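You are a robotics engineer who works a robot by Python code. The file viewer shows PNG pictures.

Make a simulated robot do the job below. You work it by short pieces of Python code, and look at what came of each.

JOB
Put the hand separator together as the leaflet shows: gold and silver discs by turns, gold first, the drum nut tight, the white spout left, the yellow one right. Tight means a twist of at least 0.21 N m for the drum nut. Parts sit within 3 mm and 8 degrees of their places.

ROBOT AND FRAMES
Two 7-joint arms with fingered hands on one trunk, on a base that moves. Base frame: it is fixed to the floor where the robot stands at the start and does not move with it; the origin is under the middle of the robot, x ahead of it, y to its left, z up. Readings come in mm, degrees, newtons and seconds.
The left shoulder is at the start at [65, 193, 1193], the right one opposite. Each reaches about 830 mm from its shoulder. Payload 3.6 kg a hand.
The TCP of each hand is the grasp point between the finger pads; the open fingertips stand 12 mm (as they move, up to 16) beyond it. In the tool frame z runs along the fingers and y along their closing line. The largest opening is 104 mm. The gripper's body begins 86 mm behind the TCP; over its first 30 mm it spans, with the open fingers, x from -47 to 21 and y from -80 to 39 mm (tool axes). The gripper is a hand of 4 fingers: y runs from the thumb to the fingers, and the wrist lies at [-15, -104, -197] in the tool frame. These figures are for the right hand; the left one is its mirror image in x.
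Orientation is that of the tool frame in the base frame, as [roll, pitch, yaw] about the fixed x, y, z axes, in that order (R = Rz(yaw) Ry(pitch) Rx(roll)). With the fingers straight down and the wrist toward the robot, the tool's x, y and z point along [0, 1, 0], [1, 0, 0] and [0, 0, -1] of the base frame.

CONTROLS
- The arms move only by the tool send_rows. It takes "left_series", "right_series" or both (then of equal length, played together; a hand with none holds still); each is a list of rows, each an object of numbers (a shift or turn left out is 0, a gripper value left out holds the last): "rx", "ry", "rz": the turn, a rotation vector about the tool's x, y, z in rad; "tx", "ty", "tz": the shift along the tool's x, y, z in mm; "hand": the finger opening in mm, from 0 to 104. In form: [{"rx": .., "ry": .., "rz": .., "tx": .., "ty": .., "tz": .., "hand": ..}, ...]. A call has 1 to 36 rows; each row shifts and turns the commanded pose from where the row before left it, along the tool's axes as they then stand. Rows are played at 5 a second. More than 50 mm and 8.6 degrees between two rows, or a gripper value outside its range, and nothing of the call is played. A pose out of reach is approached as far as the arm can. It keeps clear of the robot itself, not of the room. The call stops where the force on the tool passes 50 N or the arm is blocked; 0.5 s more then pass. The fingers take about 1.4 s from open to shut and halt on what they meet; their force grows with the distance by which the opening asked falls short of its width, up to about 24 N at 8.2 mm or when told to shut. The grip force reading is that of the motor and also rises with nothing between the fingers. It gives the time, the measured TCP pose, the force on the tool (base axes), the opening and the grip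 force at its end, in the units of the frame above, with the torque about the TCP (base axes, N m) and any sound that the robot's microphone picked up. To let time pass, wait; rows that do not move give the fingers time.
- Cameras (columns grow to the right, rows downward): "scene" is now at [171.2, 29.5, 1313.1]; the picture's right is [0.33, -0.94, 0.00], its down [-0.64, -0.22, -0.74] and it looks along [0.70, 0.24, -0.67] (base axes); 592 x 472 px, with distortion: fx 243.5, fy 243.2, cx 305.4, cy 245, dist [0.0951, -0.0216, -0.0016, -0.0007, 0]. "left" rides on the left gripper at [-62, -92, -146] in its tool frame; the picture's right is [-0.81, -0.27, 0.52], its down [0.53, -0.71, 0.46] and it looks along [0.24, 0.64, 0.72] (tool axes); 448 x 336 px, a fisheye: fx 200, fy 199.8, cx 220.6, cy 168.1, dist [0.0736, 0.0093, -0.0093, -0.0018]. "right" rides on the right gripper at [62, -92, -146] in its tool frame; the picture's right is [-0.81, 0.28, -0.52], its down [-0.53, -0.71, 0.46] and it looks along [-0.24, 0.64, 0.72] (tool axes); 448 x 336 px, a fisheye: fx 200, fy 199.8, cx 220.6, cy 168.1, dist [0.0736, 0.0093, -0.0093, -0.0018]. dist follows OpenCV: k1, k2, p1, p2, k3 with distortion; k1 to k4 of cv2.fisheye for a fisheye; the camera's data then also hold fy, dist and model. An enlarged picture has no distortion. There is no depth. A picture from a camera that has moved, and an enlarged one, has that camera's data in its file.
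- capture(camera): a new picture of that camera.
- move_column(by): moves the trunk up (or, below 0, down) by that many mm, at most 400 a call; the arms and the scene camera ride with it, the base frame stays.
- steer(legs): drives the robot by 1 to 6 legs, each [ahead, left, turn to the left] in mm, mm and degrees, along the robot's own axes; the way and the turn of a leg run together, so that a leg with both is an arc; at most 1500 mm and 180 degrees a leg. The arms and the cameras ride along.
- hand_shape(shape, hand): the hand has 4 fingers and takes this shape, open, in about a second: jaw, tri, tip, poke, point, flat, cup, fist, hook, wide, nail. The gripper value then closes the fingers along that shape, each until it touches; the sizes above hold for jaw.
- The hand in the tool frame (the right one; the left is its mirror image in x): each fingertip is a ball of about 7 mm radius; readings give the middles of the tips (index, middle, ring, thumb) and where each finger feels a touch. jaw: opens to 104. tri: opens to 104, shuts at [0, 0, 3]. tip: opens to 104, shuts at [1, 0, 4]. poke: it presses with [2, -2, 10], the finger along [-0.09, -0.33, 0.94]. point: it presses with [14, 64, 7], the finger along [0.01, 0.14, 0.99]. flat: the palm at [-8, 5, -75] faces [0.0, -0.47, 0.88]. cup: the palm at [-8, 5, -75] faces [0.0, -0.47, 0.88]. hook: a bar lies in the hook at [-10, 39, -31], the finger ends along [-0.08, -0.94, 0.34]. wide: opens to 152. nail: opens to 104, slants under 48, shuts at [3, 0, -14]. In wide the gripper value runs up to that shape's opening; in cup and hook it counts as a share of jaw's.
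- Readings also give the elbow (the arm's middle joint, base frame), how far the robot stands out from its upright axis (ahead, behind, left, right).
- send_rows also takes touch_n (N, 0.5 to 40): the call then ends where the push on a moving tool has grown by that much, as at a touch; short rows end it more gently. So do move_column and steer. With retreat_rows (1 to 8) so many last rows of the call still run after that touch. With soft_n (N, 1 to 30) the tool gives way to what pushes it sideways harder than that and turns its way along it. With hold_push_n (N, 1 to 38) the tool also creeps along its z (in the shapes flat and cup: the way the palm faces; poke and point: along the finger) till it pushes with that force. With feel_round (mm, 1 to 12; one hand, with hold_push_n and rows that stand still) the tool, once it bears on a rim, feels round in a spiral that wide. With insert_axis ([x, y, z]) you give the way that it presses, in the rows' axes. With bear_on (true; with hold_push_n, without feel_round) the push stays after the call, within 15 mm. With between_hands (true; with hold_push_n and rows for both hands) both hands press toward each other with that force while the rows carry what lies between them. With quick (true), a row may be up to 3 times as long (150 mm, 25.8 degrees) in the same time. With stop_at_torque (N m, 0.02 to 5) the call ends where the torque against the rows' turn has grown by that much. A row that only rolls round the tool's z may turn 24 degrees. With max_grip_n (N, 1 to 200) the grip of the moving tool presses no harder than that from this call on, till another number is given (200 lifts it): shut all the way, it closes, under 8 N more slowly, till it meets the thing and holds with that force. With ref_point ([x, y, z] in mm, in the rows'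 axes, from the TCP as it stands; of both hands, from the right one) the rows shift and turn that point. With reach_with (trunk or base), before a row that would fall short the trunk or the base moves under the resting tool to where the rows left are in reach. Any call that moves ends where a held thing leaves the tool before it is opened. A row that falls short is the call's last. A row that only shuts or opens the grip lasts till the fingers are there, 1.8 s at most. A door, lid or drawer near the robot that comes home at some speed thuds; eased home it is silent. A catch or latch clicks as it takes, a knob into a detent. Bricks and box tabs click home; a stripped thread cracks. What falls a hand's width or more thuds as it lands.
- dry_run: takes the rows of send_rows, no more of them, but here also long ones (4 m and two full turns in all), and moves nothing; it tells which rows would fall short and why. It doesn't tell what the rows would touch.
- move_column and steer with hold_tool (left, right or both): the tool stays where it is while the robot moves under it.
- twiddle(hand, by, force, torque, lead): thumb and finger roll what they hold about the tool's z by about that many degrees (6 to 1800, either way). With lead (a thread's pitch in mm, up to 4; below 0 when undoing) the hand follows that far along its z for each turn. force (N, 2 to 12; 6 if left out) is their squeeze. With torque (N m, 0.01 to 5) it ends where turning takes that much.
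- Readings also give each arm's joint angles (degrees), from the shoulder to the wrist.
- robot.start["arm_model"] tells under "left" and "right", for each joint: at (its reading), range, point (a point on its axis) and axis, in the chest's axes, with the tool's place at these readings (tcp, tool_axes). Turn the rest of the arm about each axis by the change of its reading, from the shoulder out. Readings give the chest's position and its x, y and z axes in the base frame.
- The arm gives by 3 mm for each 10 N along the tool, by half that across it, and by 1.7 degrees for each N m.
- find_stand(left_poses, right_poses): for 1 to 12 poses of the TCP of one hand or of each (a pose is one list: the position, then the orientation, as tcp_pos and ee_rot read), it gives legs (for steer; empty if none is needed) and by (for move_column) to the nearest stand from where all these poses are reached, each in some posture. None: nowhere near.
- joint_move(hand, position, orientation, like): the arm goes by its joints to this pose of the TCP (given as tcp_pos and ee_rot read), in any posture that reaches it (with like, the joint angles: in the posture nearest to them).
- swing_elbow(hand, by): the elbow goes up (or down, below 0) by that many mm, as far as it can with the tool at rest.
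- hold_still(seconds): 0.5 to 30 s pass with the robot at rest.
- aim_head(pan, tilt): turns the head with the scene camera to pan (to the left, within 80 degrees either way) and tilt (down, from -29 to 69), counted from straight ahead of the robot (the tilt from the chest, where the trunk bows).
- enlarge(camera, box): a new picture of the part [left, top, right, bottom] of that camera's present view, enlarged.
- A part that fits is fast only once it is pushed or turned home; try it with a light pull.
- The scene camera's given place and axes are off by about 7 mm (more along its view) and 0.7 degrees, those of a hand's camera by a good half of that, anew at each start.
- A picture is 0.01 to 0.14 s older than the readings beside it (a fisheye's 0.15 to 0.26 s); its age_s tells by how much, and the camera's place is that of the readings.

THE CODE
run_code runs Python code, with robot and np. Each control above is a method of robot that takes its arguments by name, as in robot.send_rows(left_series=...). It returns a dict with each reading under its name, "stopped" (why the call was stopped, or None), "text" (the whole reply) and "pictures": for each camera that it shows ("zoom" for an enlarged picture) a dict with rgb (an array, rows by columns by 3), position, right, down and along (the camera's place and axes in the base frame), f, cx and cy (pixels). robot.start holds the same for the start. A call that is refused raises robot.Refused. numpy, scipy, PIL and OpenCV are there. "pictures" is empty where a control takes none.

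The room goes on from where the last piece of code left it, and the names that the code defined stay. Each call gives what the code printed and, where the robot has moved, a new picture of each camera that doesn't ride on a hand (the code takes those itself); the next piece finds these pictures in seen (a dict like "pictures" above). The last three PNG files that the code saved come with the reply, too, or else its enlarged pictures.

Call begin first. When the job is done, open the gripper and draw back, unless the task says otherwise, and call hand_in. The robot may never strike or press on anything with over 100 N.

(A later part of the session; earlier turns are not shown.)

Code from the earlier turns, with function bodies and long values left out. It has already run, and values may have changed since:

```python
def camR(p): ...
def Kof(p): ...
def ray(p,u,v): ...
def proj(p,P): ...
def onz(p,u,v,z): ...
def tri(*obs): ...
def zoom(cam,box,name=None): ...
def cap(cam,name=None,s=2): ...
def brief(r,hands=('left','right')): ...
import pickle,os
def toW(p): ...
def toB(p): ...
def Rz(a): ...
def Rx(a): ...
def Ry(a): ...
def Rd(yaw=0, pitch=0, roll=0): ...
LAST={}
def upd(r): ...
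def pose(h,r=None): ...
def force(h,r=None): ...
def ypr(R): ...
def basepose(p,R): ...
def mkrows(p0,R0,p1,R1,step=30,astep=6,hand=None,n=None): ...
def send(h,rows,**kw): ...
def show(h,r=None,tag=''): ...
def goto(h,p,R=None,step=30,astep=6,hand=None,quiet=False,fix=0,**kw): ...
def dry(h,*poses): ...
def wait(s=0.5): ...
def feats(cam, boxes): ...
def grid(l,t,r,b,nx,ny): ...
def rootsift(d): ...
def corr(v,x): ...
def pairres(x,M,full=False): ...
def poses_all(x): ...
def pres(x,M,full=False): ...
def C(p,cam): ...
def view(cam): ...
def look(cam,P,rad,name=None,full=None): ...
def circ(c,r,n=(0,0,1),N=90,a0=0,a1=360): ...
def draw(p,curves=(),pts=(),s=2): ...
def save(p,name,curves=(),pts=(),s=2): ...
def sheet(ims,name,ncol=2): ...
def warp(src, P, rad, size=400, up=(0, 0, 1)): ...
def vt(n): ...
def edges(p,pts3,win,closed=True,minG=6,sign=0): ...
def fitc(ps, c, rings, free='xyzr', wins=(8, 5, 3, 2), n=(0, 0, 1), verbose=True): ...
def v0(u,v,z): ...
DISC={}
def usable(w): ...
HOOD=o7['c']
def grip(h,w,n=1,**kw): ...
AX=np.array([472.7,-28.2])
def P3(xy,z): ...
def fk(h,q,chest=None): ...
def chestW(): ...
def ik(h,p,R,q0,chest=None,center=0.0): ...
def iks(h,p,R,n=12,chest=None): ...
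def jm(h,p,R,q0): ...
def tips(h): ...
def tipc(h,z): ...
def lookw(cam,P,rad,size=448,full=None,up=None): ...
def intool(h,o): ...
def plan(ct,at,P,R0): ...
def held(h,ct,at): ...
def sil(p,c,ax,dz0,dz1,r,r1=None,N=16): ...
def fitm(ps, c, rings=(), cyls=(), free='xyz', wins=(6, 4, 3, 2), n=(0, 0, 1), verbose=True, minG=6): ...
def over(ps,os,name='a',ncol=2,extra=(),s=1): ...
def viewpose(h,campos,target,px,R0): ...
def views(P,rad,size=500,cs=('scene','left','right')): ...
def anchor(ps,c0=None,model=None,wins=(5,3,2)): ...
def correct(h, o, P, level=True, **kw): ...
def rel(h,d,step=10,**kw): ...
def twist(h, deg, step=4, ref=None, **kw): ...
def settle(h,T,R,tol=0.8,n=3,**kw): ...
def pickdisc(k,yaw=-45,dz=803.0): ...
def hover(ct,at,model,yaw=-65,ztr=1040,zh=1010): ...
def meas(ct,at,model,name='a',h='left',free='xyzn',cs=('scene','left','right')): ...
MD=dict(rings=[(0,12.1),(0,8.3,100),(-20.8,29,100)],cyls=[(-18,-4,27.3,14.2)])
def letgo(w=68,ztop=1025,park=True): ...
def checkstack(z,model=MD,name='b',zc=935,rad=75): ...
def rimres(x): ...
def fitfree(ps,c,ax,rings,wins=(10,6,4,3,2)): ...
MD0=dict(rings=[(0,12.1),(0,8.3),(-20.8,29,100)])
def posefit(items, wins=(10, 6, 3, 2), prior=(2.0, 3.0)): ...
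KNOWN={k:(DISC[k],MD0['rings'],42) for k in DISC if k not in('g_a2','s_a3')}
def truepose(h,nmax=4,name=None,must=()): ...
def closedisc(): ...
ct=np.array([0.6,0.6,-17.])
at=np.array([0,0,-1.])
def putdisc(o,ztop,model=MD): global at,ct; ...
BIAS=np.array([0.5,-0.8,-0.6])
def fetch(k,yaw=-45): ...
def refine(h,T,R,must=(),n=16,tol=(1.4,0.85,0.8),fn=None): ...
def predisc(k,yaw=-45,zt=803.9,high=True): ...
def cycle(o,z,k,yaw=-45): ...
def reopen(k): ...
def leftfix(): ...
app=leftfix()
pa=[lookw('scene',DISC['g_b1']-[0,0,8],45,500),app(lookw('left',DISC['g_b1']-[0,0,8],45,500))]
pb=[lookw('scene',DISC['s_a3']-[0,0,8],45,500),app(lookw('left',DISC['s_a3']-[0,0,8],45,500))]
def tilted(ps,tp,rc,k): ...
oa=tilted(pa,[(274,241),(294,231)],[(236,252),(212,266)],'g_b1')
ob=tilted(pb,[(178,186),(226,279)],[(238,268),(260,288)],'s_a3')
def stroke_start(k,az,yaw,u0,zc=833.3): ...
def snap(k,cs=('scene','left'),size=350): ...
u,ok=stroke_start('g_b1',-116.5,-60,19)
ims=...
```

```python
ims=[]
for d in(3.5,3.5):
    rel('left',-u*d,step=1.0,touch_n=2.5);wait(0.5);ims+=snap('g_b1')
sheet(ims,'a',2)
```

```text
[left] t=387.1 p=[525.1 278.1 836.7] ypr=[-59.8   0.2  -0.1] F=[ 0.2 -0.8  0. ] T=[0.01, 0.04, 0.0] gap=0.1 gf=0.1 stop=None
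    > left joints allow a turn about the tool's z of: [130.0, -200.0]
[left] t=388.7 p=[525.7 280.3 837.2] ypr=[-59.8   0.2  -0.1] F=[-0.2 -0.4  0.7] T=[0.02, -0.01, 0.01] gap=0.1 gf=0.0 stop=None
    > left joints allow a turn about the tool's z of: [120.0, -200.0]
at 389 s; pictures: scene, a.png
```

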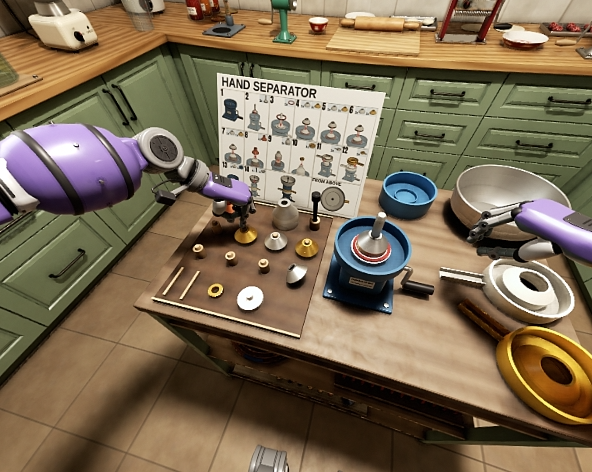

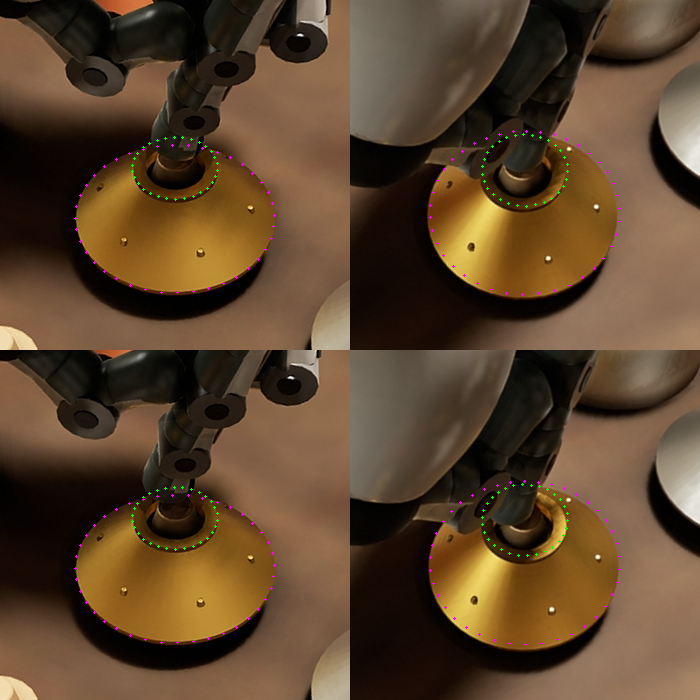

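```python
rel('left',[0,0,60],step=10,quiet=True)
u,ok=stroke_start('s_a3',77,-30,26);ims=snap('s_a3')
if ok:
    for d in(13,5,4):
        rel('left',-u*d,step=1.2,touch_n=2.5,quiet=True);ims+=snap('s_a3')
sheet(ims,'a',4)
```

```text
Traceback (most recent call last):
  File "code70", line 7, in stroke_start
    ok=refine('left',T,R,tol=(1.2,1.2,0.8));os.remove('b.png');return u,ok
  File "code62", line 8, in refine
    with contextlib.redirect_stdout(io.StringIO()): pt,Rt=truepose(h,name='b',must=must)
                                                          ~~~~~~~~^^^^^^^^^^^^^^^^^^^^^^
  File "code56", line 15, in truepose
    if name: sheet([draw(app(p_,x),[circ(c+[0,0,g[0]],g[1]) for g in rg],s=1) for p_,c,rg in it],name,4)
             ~~~~~^^^^^^^^^^^^^^^^^^^^^^^^^^^^^^^^^^^^^^^^^^^^^^^^^^^^^^^^^^^^^^^^^^^^^^^^^^^^^^^^^^^^^^
  File "code17", line 32, in sheet
    w=max(i.width for i in ims);h=max(i.height for i in ims);nr=(len(ims)+ncol-1)//ncol
ValueError: max() iterable argument is empty
at 396 s; pictures: scene
```

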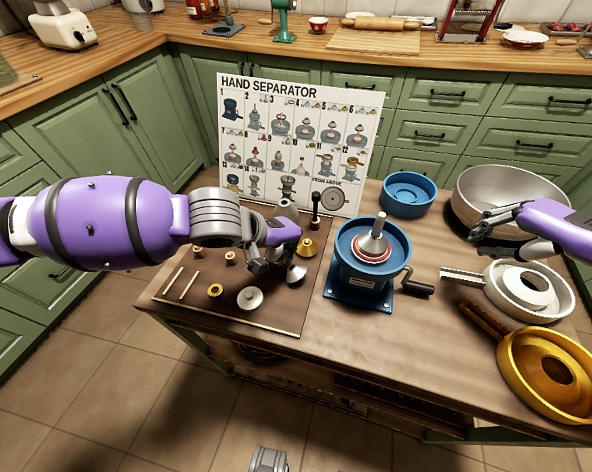

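```python
f=view('left');show('left')
save(f,'a',[circ(c,rg[0][1]) for c,rg,rad in KNOWN.values()])
print({k:proj(f,v[0])[0] for k,v in KNOWN.items()})
```

```text
[left] t=395.8 p=[443.8 138.8 839.4] ypr=[-30.   -0.3  -0.1] F=[0.4 0.5 0.4] T=[0.0, -0.04, 0.01] gap=0.1 gf=0.1 stop=None
    > left_mean force: [0.04, 0.2, 0.06]
    > right_mean force: [0.03, 0.02, -0.38]
{'s_b2': array([162.1, 218.2]), 'g_b3': array([199.6, 165.2]), 'float': array([268. , 319.7]), 'nut': array([216.2, 373.6]), 'hood': array([120. , 179.1]), 'cop': array([ 83. , 264.3]), 'hous': array([254.4,  17.1])}
at 396 s; pictures: a.png
```

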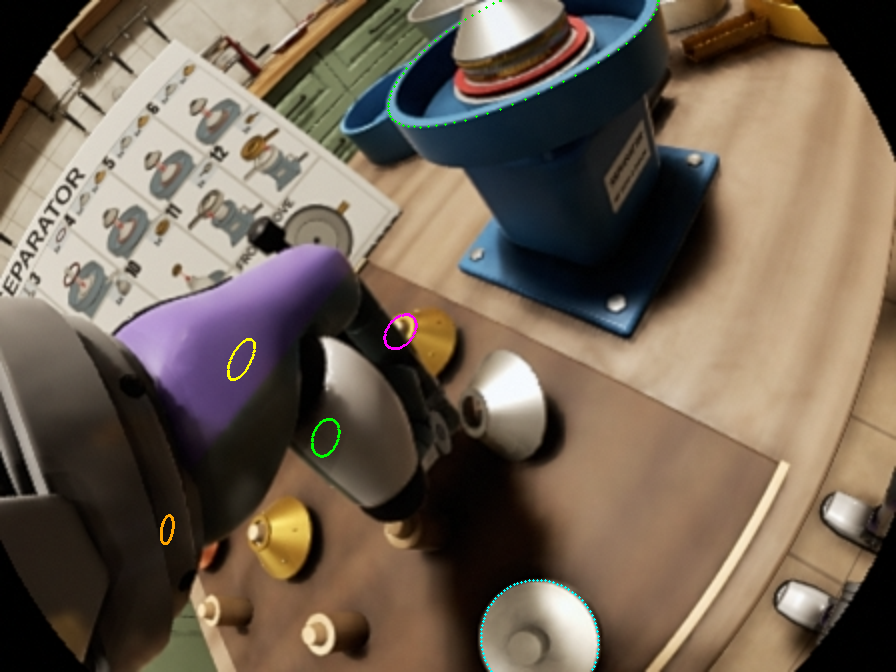

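```python
zs_=[lookw('scene',P3(DISC[k],818),22,300) for k in('g_a0','s_a1')]
for z,k in zip(zs_,('g_a0','s_a1')):
    o1=fitc(z,P3(DISC[k],825.4),[(0,5)],free='xyr',wins=(4,3,2));o2=fitc(z,P3(o1['c'],818),[(0,11,150,300)],free='zr',wins=(6,3,2))
PEG=[(0,float(o1['r'][0])),(float(o2['c'][2]-825.4),float(o2['r'][0]),80)]
save(z,'c',o1['curves']+o2['curves'],s=2)
for k in('g_a0','s_a1','g_a2','s_b0'): KNOWN['peg_'+k]=(P3(DISC[k],825.4),PEG,22)
R=Rd(-30);az=77;u=np.array([np.cos(np.radians(az)),np.sin(np.radians(az)),0]);T=P3(DISC['s_a3'],833.3)+u*26-R@np.array([-1.6,-0.5,3.5])
ok=refine('left',T,R,must=('float','peg_s_a1','peg_g_a0'),tol=(1.2,1.2,0.8),n=8);ims=snap('s_a3')
if ok:
    for d in(13,5,4):
        rel('left',-u*d,step=1.2,touch_n=2.5,quiet=True);ims+=snap('s_a3')
sheet(ims,'a',4)
```

```text
c [440.8 358.3 825.4] r [5.2] dz [0.] tilt [0. 0.] med 0.18 N 37
c [440.8 358.3 817.2] r [11.3] dz [0.] tilt [0. 0.] med 0.37 N 73
c [439.6 276.3 825.4] r [5.2] dz [0.] tilt [0. 0.] med 0.26 N 66
c [439.6 276.3 817.5] r [11.4] dz [0.] tilt [0. 0.] med 0.30 N 74
     err tool [ 0.8 -0.9  2.7]
     err tool [0.6 2.3 0.4]
     err tool [-1.6 -2.1 -0.2]
     err tool [-1.   3.   0.5]
     err tool [-1.4  1.5  0.3]
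     err tool [0.5 1.4 2.4]
     err tool [-1.9 -0.4  0.2]
     err tool [ 0.2 -1.5  1. ]
at 406 s; pictures: scene, c.png, b.png, a.png
```

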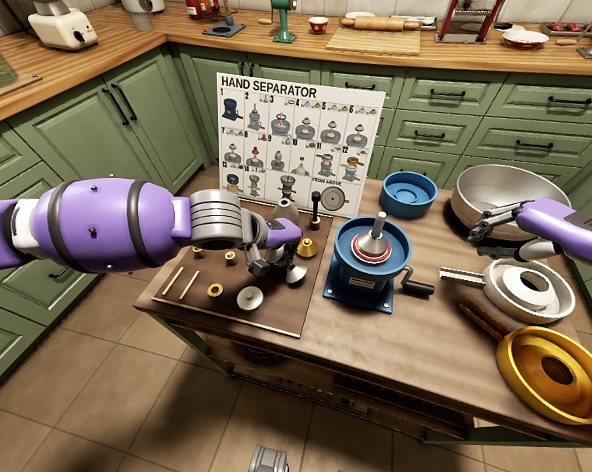

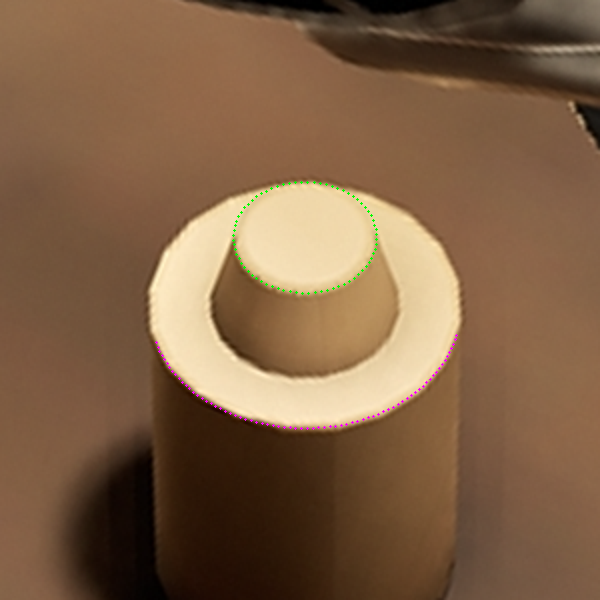

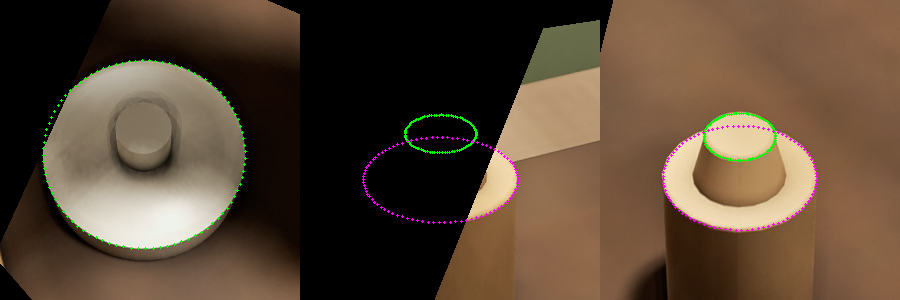

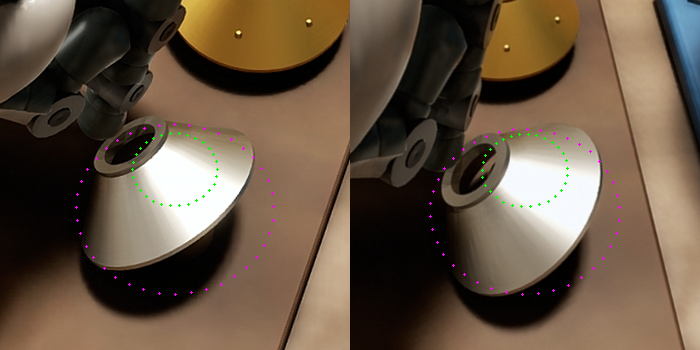

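```python
ims=[]
for d in(12,4,4):
    rel('left',-u*d,step=1.2,touch_n=2.5,quiet=True);print(pose('left')[0],force('left')[0]);ims+=snap('s_a3')
sheet(ims,'a',2)
```

```text
[441.3 128.8 834.5] [-0.3  0.1  0.6]
[437.2 123.4 836.5] [-0.8  2.2  0.2]
[left] t=410.5 p=[439.2 123.6 834.6] ypr=[-30.   -0.3  -0.2] F=[-0.7  0.3 -0.2] T=[0.0, 0.01, 0.01] gap=0.1 gf=0.1 stop=stopped in row 3 (left hand): the force on the tool changed by as much as was asked; the commanded pose now lies on the row's line, as far along as the tool got
    > left joints allow a turn about the tool's z of: [210.0, -70.0]
    > stopped in row 3 (left hand): the force on the tool changed by as much as was asked; the commanded pose now lies on the row's line, as far along as the tool got
[439.2 123.6 834.6] [-0.7  0.3 -0.2]
at 410 s; pictures: scene, a.png
```

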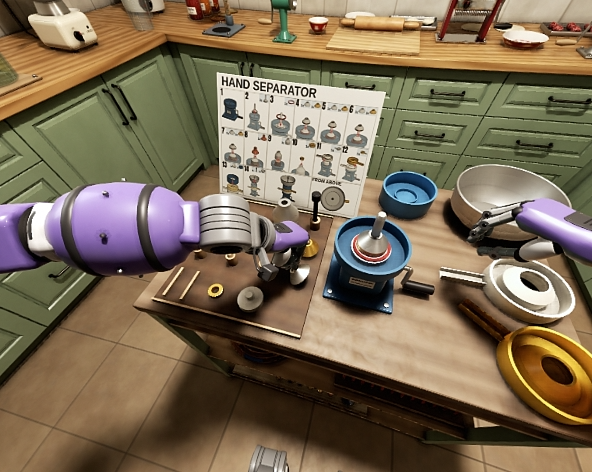

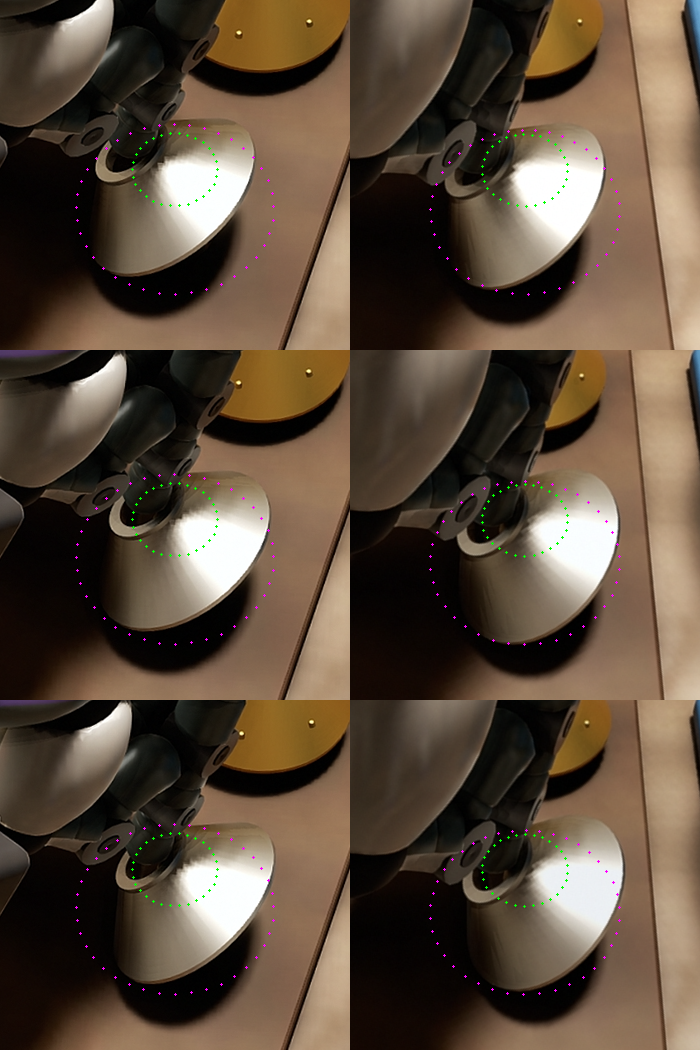

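```python
ims=[]
rel('left',[0,0,3.0],step=1.5,quiet=True);print(pose('left')[0]);ims+=snap('s_a3')
for d in(5,4,4):
    r=rel('left',-u*d,step=1.0,touch_n=2.5,quiet=True);print(pose('left')[0],force('left')[0]);ims+=snap('s_a3')
    if r['stopped']: break
sheet(ims,'a',4)
```

```text
[438.5 124.3 838.8]
[436.6 119.9 836.8] [ 0.2 -0.2  0. ]
[437.5 113.9 838.2] [ 0.2 -0.  -0.2]
[435.3 110.  836.9] [0.7 0.5 0.2]
at 415 s; pictures: scene, a.png
```

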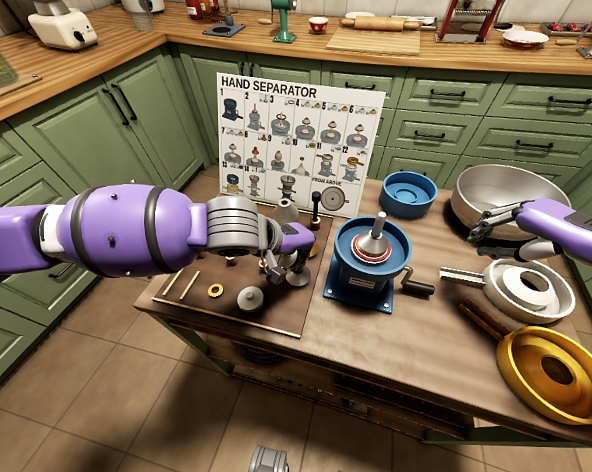

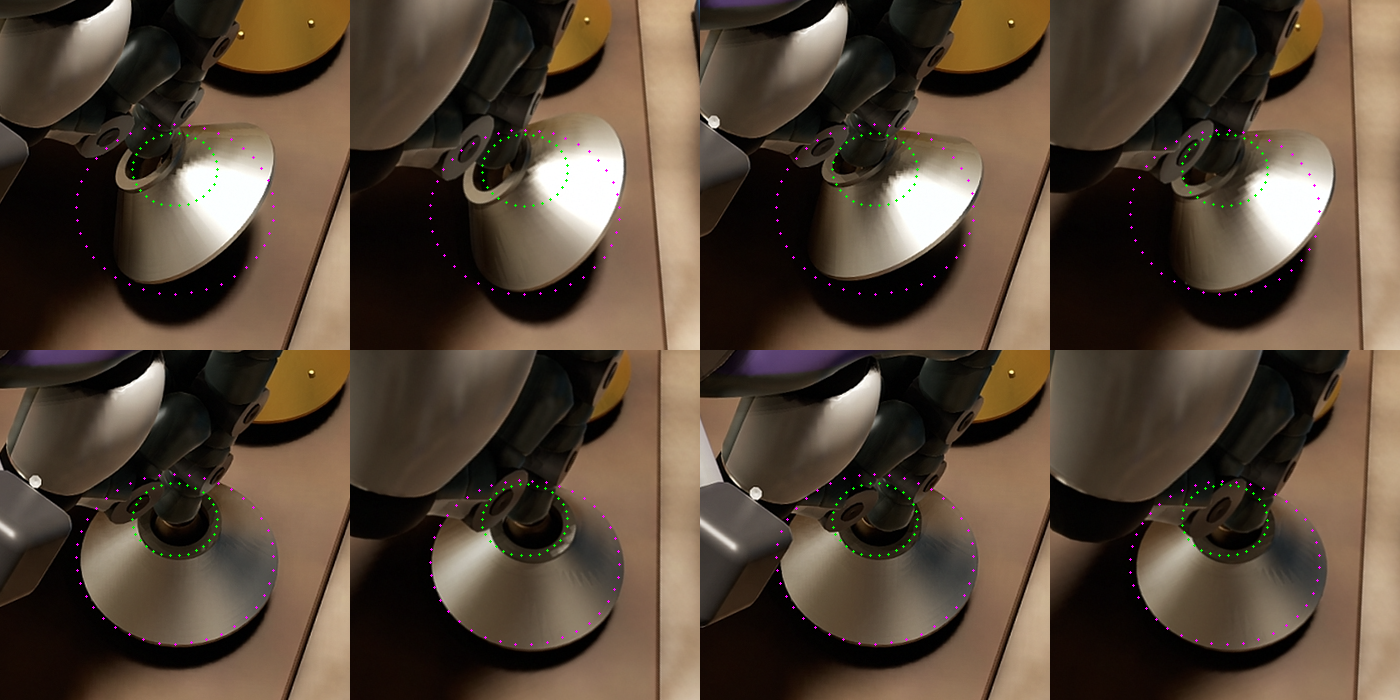

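```python
rel('left',[0,0,70],step=10,quiet=True)
goto('left',[480,380,930],Rd(-45),quiet=True)
upd(robot.hand_shape(shape='tri',hand='left'));grip('left',72,1)
DISC0={k:v.copy() for k,v in DISC.items()}
zr=lookw('scene',DISC['g_b3']-[0,0,10],42,400);off=fitm(zr,DISC['g_b3'],free='xy',wins=(4,3,2),**MD0)['c']-DISC['g_b3']
for k in('g_b1','s_a3'):
    z=lookw('scene',DISC[k]-[0,0,10],42,400);o=fitm(z,DISC[k],free='xy',wins=(8,6,4,3,2),**MD0);fitm(z,o['c'],free='xyn',wins=(3,2),**MD0)
    DISC[k]=o['c']-off;KNOWN[k]=(DISC[k],MD0['rings'],42);print(k,DISC[k]-DISC0[k])
def predisc(k,yaw=-45,zt=803.0,high=True,yo=0.0):
    R=Rd(yaw,0.9);T=P3(DISC[k],zt)-Rd(yaw)@[0.2,yo,0];Tr=T-BIAS
    if np.linalg.norm(pose('left')[0]-T)>10:
        zh=1000 if pose('left')[0][2]>960 else 920
        t=dry('left',(P3(T,zh),R),(T,R))
        assert 'every row' in t,t
        r=goto('left',P3(Tr,zh),R,step=40,hand=72,quiet=True);assert not r['stopped']
        r=goto('left',P3(Tr,850),R,step=35,quiet=True);assert not r['stopped']
        r=goto('left',Tr+[0,0,2],R,step=6,touch_n=3,quiet=True);assert not r['stopped']
    return refine('left',T,R,must=(k,),tol=(1.4,0.7,0.75),n=20)
def tiltof(k,ps0=None):
    z=lookw('scene',DISC[k]-[0,0,10],42,400);z2=lookw('left',DISC[k]-[0,0,10],42,400)
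    out=[]
    for p in(z,z2):
        o=fitm(p,DISC[k],free='xyn',wins=(10,6,4,3,2),verbose=False,**MD0);out.append(np.degrees(o['ax']@pose('left')[1])[:2])
    return np.array(out),[z,z2]
def closedisc(k):
    r=grip('left',62,1,max_grip_n=2);t0,_=tiltof(k)
    for w,f in((58.5,2),(55,2),(51.5,3),(48,5)):
        r=grip('left',w,3,max_grip_n=f);t,ps=tiltof(k);dt=t-t0
        print(w,'gap',r['left_finger_gap'],'gf',r['left_gripper_force'],'tilt',dt.ravel())
        if np.abs(dt.mean(0)).max()>5: 
            send('left',[{'hand':64.},{'hand':72.}]+[{}]*4);return False
    return r['left_finger_gap']>49.5 and r['left_gripper_force']>2.5
print(predisc('g_b1'));ok=closedisc('g_b1');print(ok);sheet(snap('g_b1'),'a')
```

```text
c [518.9 110.6 821.3] tilt [0. 0.] med 0.35 N 106
c [521.4 274.8 821.3] tilt [0. 0.] med 0.48 N 108
c [521.4 274.8 821.3] tilt [-0.7 -0.4] med 0.29 N 109
g_b1 [-0.1  0.2  0. ]
c [437.  111.5 821.3] tilt [0. 0.] med 0.27 N 110
c [436.9 111.5 821.3] tilt [-0.5 -0.1] med 0.24 N 112
s_a3 [ 0.  -0.4  0. ]
     err tool [-1.6  2.5  2.2]
     err tool [ 2.6 -0.8  1. ]
     err tool [ 1.1  0.1 -0.6]
True
58.5 gap 57.9 gf 0.1 tilt [ 0.2 -0.2 -0.5 -0. ]
55 gap 55.3 gf 0.1 tilt [ 1.  -2.1  1.2 -1.7]
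51.5 gap 50.4 gf 0.1 tilt [  1.3 -12.   -2.2  10. ]
48 gap 47.9 gf 0.1 tilt [ 9.9  0.3 -1.7 14.6]
False
at 437 s; pictures: scene, b.png, a.png
```

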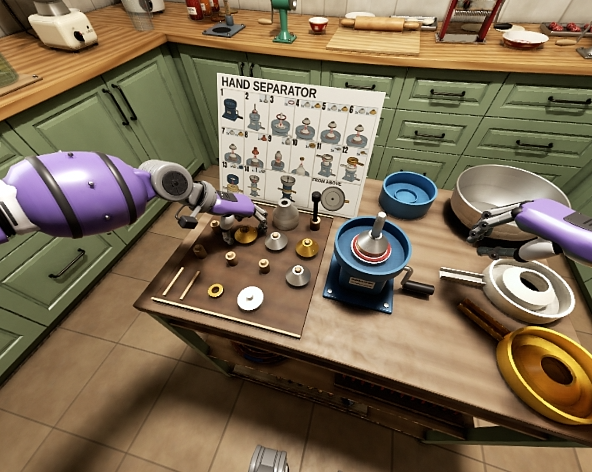

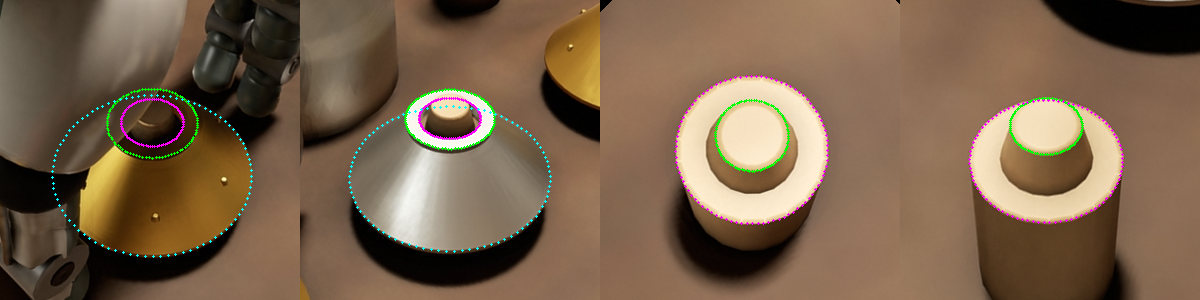

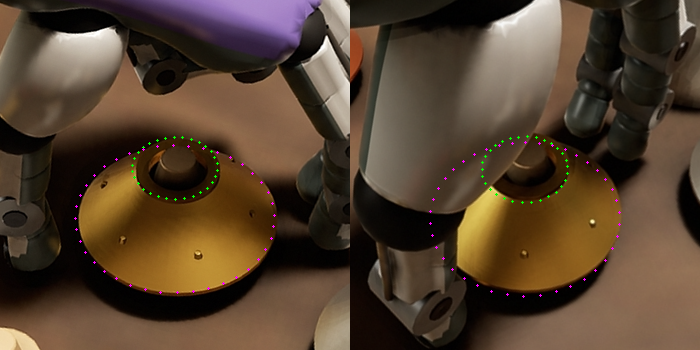

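```python
def redisc(k):
    z=lookw('scene',DISC[k]-[0,0,10],42,400);o=fitm(z,DISC[k],free='xy',wins=(8,6,4,3,2),verbose=False,**MD0)
    zr=lookw('scene',HOOD,28,300);off=fitm(zr,HOOD,[(0,16.1),(0,8.4)],free='xy',wins=(6,4,3,2),verbose=False)['c']-HOOD
    c=o['c']-off;print(k,'rel peg',c-DISC0[k],'off',off,'med',round(o['med'],2),o['N'])
    if np.linalg.norm(c-DISC0[k])<2: DISC[k]=c;KNOWN[k]=(c,MD0['rings'],42)
def closedisc(k,lim=1.6):
    r=grip('left',62,1,max_grip_n=2);t0,_=tiltof(k)
    for w,f in((58.5,2),(55,2),(51.5,4),(48,5)):
        r=grip('left',w,3,max_grip_n=f)
        if w==58.5: continue
        t,ps=tiltof(k);dt=t-t0
        print(w,'gap',r['left_finger_gap'],'gf',r['left_gripper_force'],'tilt',dt.ravel(),r.get('left_touch'))
        if (w==55 and abs(dt[:,1].mean())>lim) or (w<55 and (r['left_gripper_force']<0.8 or np.abs(dt).max()>7)):
            send('left',[{'hand':64.},{'hand':72.}]+[{}]*4);return False,dt
    return r['left_finger_gap']>49.5 and r['left_gripper_force']>2.5,dt
redisc('g_b1')
print(predisc('g_b1',zt=803.9,yo=0.5));ok=closedisc('g_b1');print(ok);sheet(snap('g_b1'),'a');os.remove('b.png')
```

```text
g_b1 rel peg [0.2 0.4 0. ] off [ 0.1 -0.9  0. ] med 0.47 94
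     err tool [ 1.5 -0.2 -1.5]
     err tool [-0.4 -1.8  0.6]
     err tool [ 0.3 -3.2 -0.2]
     err tool [-0.3 -0.8 -0.6]
     err tool [-0.2 -0.6 -0.1]
True
55 gap 55.8 gf 0.1 tilt [ 0.   0.3 -0.   0.2] None
51.5 gap 52.9 gf 3.7 tilt [-1.1 -0.1 -0.9 -0.4] [[-7.0, 28.2, 3.4], [6.7, 29.2, 4.2], None, [-0.3, -28.1, 3.5]]
48 gap 52.0 gf 4.7 tilt [ 0.5  0.7 -0.4  0.5] [[-7.7, 29.6, 4.5], [7.5, 28.6, 4.0], None, [-0.7, -28.1, 3.3]]
(True, array([[ 0.5,  0.7],
       [-0.4,  0.5]]))
at 448 s; pictures: scene, a.png
```

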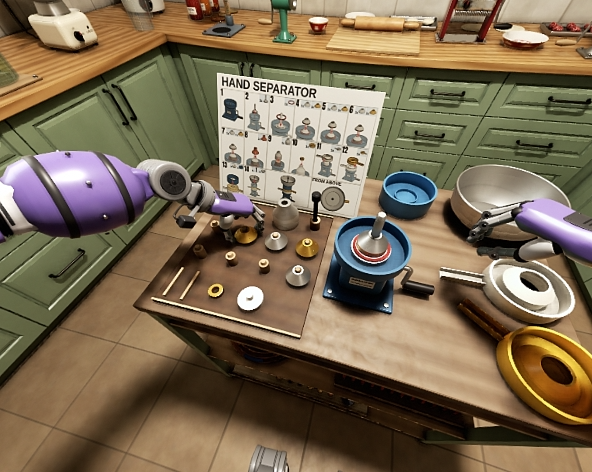

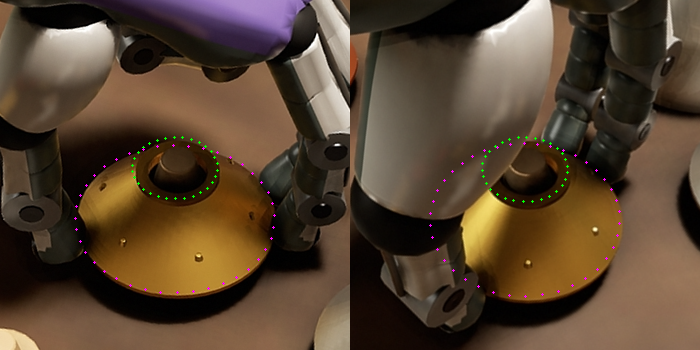

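```python
def carry(k):
    KNOWN.pop(k);KNOWN['peg_'+k]=(P3(DISC0[k],825.4),PEG,22)
    r=rel('left',[0,0,36],step=4,touch_n=4,quiet=True);assert not r['stopped']
    return hover(np.array([0.6,1.0,-17.]),np.array([0,0,-1.]),MD)
o=carry('g_b1')
```

```text
anchor [([0.3, 0.2, 0.2], 149), ([0.5, 1.5, -0.2], 150), ([-0.8, 0.5, 0.1], 171)]
c [ 474.5  -27.1 1008.4] tilt [0.1 0.4] med 0.48 N 300
  predicted [ 474.8  -26.3 1010. ]
at 457 s; pictures: scene, a.png
```

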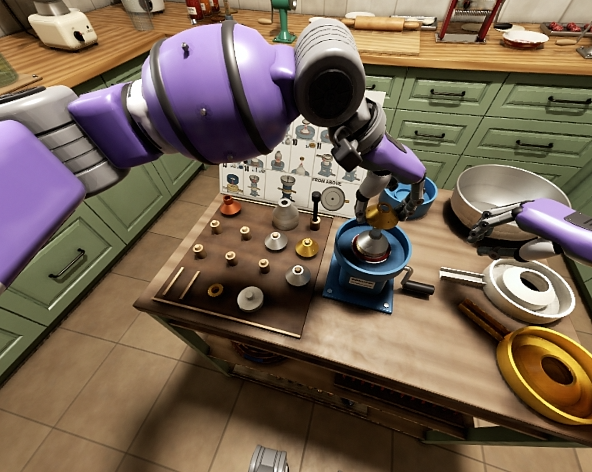

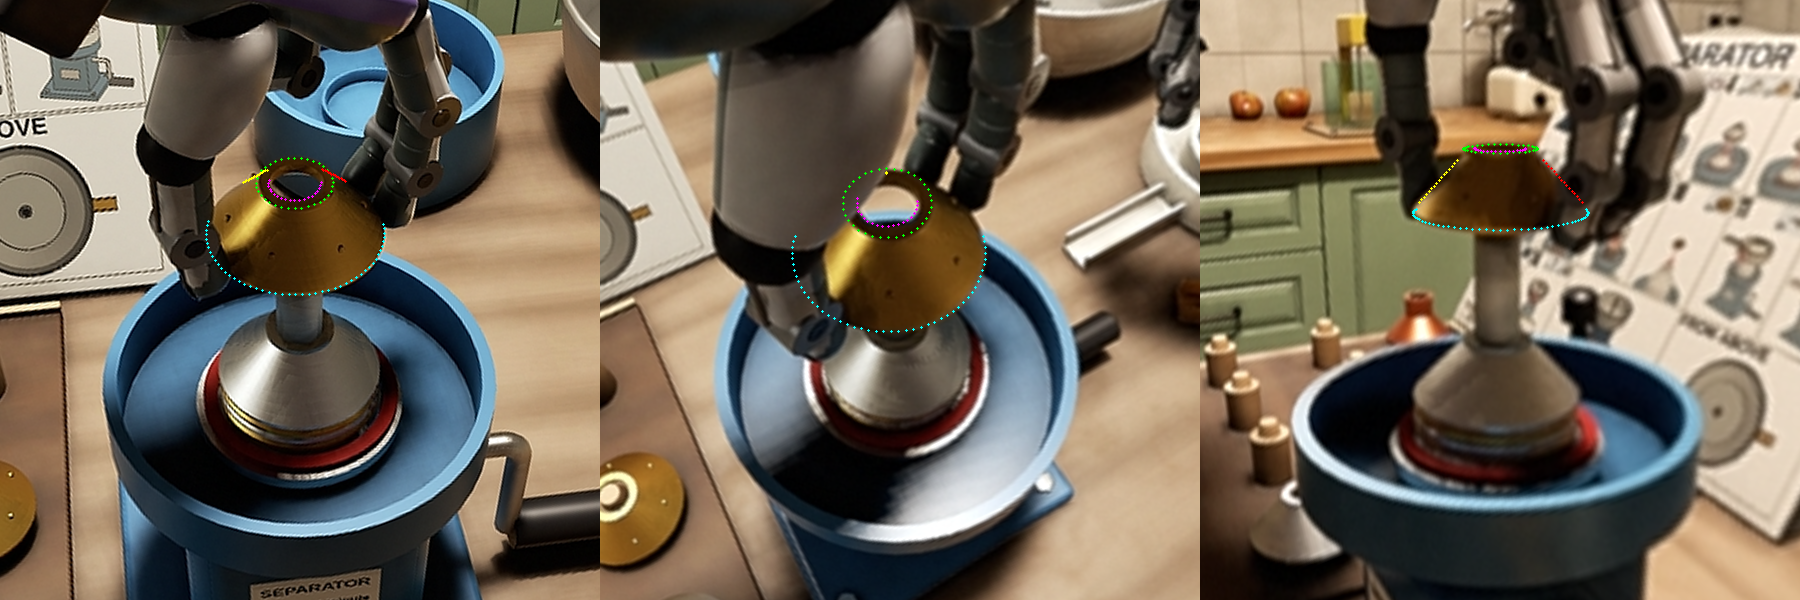

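```python
def putdisc(o,ztop,model=MD,zmid=985):
    global ct,at
    ct,at=intool('left',o);tgt=P3(AX+0.35*(o['c'][:2]-AX),zmid)
    r=correct('left',o,tgt,level=np.degrees(np.arccos(o['ax'][2]))>2.5,step=2.5,touch_n=2.5,quiet=True);assert not r['stopped']
    p,R=pose('left');zt=max(922.5,ztop+1.5+ct[2]);r=rel('left',[0.3,0,zt-p[2]],step=4,touch_n=2.5,quiet=True)
    print('release at',held('left',ct,at)[0],force('left')[0]);assert held('left',ct,at)[0][2]<ztop+10
    letgo();return checkstack(ztop,model)
def fetch(k,yaw=-45,tries=3):
    yo=0.1
    for i in range(tries):
        if not predisc(k,yaw,zt=803.9,yo=yo): print('not converged');return None
        ok,dt=closedisc(k)
        if ok: return carry(k)
        t,_=tiltof(k);print('after opening, tilt',t.ravel())
        if np.abs(t).max()>3: sheet(snap(k),'c');return None
        yo+=0.4*(-np.sign(dt[0,1]))
    sheet(snap(k),'c')
def cycle(o,z,k,yaw=-45):
    o=putdisc(o,z);os.rename('b.png','d.png')
    assert abs(o['c'][2]-z)<1.3
    o=fetch(k,yaw)
    if o is not None: os.remove('b.png')
    return o
o=cycle(o,947.6,'s_b2')
```

```text
release at [474.4 -29.5 947.9] [ 0.  -0.6  0.5]
anchor [([0.2, 0.0, 0.2], 179), ([0.1, -0.1, -0.2], 178)]
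c [472.9 -28.2 947.6] tilt [0.7 0.7] med 0.32 N 225
     err tool [0.1 1.6 4.2]
     err tool [-0.9 -0.4  1.1]
     err tool [-0.1  0.   0.6]
55 gap 56.2 gf 0.0 tilt [-1.2 -1.1 -0.1 -0.3] None
51.5 gap 52.6 gf 3.8 tilt [-7.1 -4.  -1.1  0.3] [[-8.1, 27.2, 4.2], [7.8, 28.2, 3.6], None, [0.9, -29.5, 3.4]]
after opening, tilt [-0.7  0.9 -2.9 -3.1]
at 481 s; pictures: scene, d.png, b.png, c.png
```

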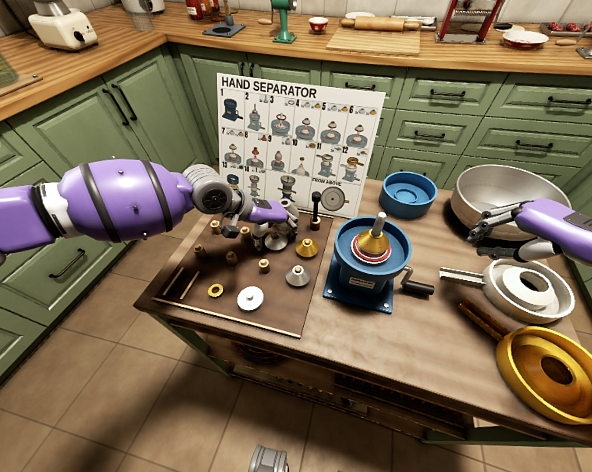

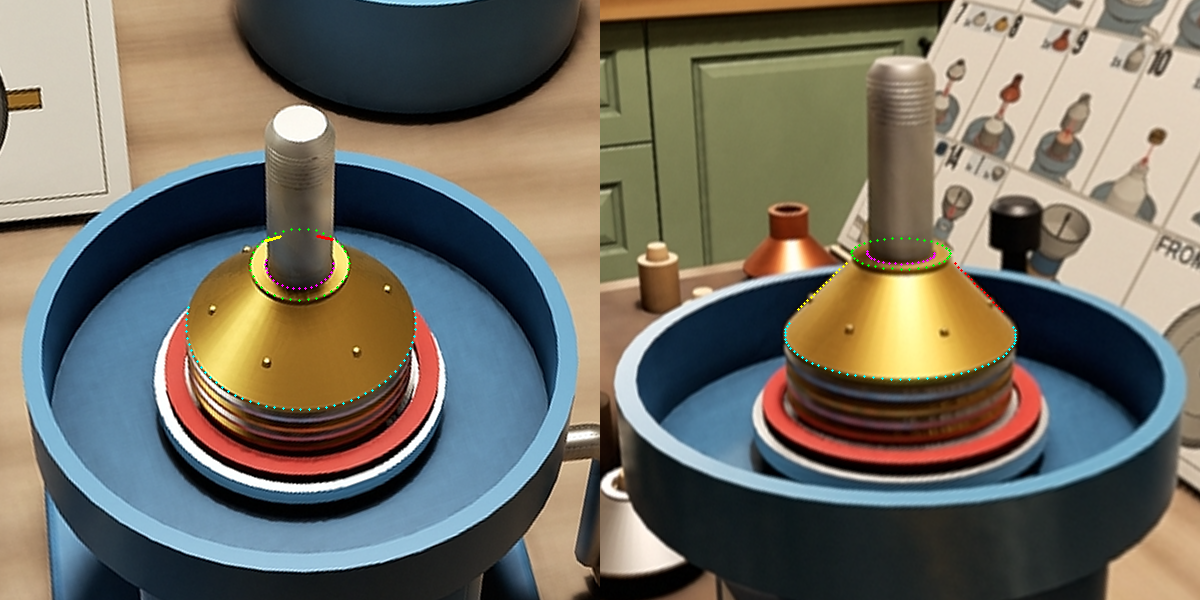

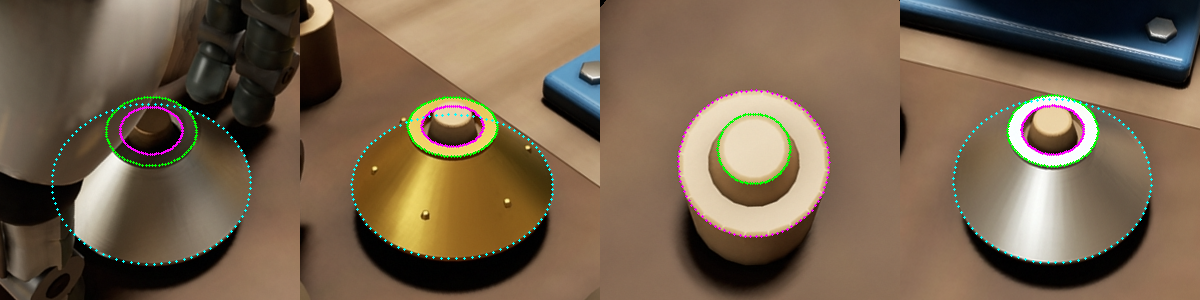

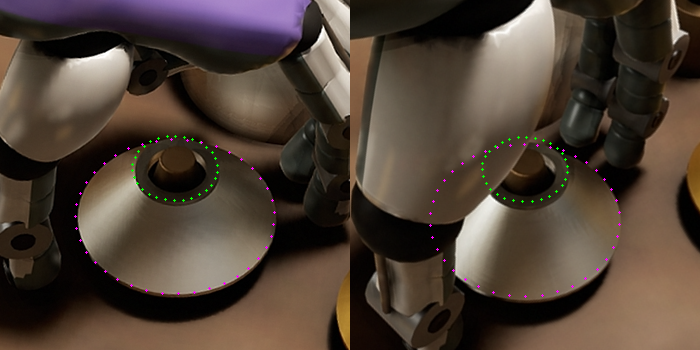

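```python
def closedisc(k,lim=1.6):
    r=grip('left',62,1,max_grip_n=2);t0,_=tiltof(k)
    for w,f in((58.5,2),(55,2),(51.5,4),(48,5)):
        r=grip('left',w,3,max_grip_n=f)
        if w==58.5: continue
        if w==55: t,ps=tiltof(k);dt=t-t0
        print(w,'gap',r['left_finger_gap'],'gf',r['left_gripper_force'],'tilt',dt.ravel(),r.get('left_touch'))
        if (w==55 and abs(dt[:,1].mean())>lim) or (w<55 and (r['left_gripper_force']<1.5 or r['left_finger_gap']<50.3)):
            send('left',[{'hand':64.},{'hand':72.}]+[{}]*4);return False,dt
    return True,dt
o=fetch('s_b2')
if o is not None: os.remove('b.png')
```

```text
err tool [-0.1  0.1  0.9]
     err tool [-1.1  1.  -1.4]
     err tool [ 1.  -3.3  0.3]
     err tool [-1.4  0.6 -0.2]
55 gap 54.8 gf 1.4 tilt [-5.6 -2.5 -0.1 -0.7] [None, [7.6, 29.1, 4.3], None, [1.5, -28.3, 3.0]]
51.5 gap 52.7 gf 3.9 tilt [-5.6 -2.5 -0.1 -0.7] [[-7.9, 27.8, 3.6], [7.7, 27.9, 4.3], None, [0.7, -28.0, 3.5]]
48 gap 52.3 gf 5.6 tilt [-5.6 -2.5 -0.1 -0.7] [[-7.0, 27.9, 3.1], [7.6, 28.1, 3.7], None, [0.9, -28.4, 3.9]]
anchor [([0.2, 0.1, 0.2], 151), ([-0.3, 1.6, -0.6], 145), ([-0.7, 0.4, 0.1], 172)]
c [ 474.4  -26.8 1010.9] tilt [ 0.3 -0.4] med 0.44 N 275
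  predicted [ 473.1  -26.3 1008.9]
at 500 s; pictures: scene, a.png
```

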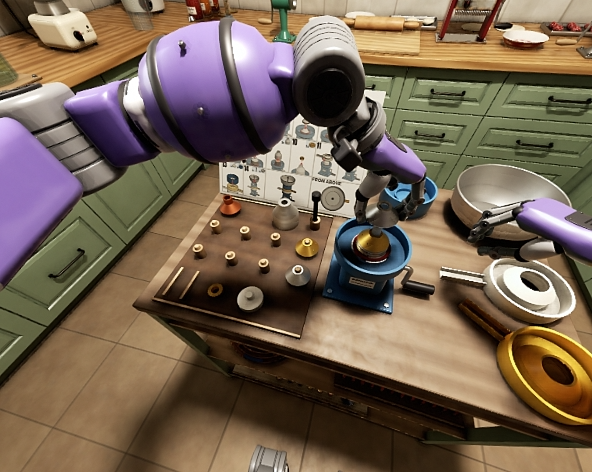

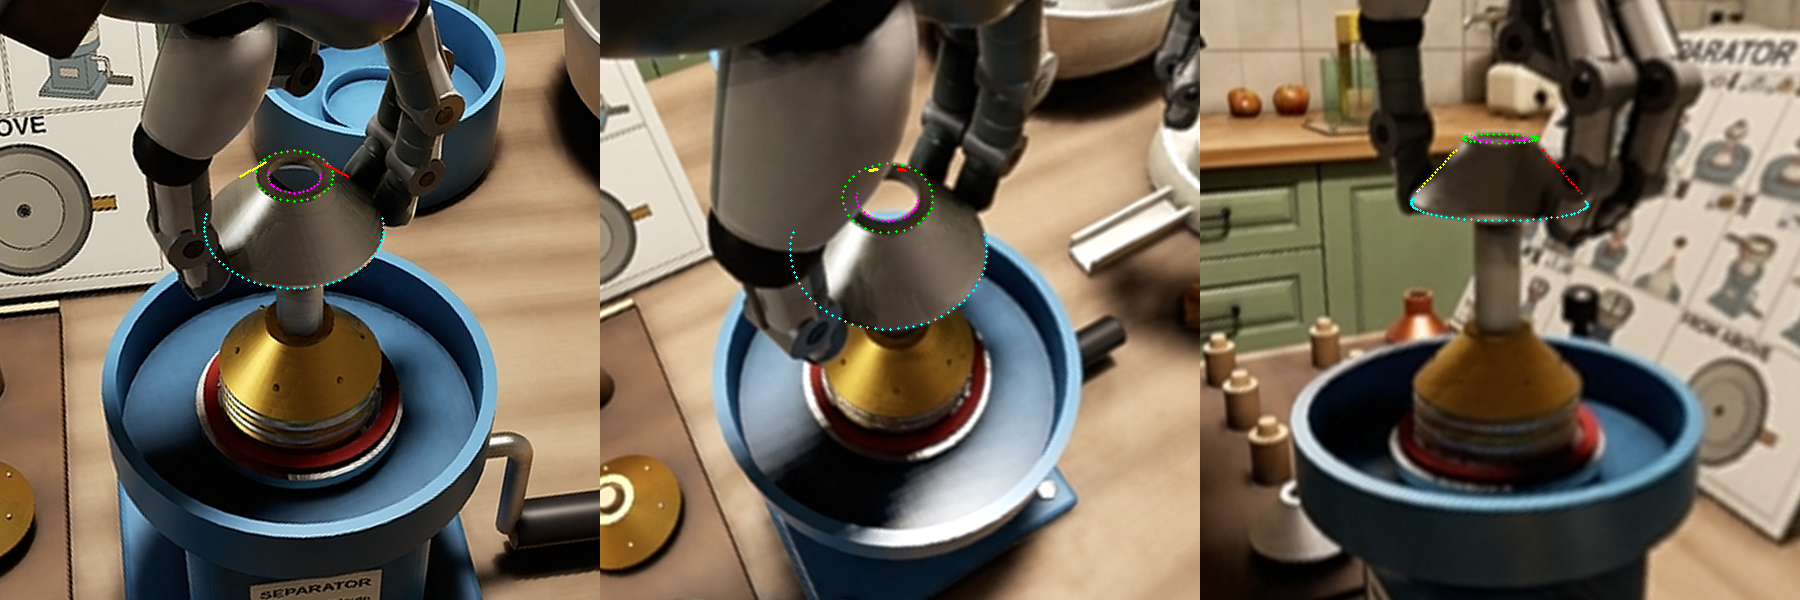

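```python
o=cycle(o,951.3,'g_b3',-58)
```

```text
release at [474.5 -28.  953.6] [-0.6 -0.6  0.1]
anchor [([0.2, -0.1, 0.2], 176), ([-0.6, 0.3, -0.1], 169)]
c [472.9 -28.4 951.1] tilt [ 0.5 -0.5] med 0.36 N 229
     err tool [-3.4 -0.9  2.4]
     err tool [ 0.1 -0.7  1.3]
     err tool [ 3.1  0.8 -0.4]
     err tool [ 0.3 -0.4  1.2]
     err tool [ 0.2  0.4 -0.3]
55 gap 56.1 gf 0.1 tilt [-0.   0.   0.2  0.4] None
51.5 gap 52.3 gf 3.7 tilt [-0.   0.   0.2  0.4] [[-7.1, 28.2, 4.8], [6.8, 28.7, 4.5], None, [-0.7, -28.3, 2.9]]
48 gap 52.3 gf 5.6 tilt [-0.   0.   0.2  0.4] [[-7.0, 28.2, 3.4], [7.3, 29.4, 3.8], None, [0.2, -29.0, 3.0]]
anchor [([0.3, 0.1, 0.2], 152), ([-0.8, -0.3, -0.3], 146), ([-0.8, 0.5, 0.1], 166)]
c [ 475.1  -27.3 1010.5] tilt [-0.2 -0.6] med 0.25 N 295
  predicted [ 475.3  -27.4 1010.3]
at 533 s; pictures: scene, d.png, a.png
```

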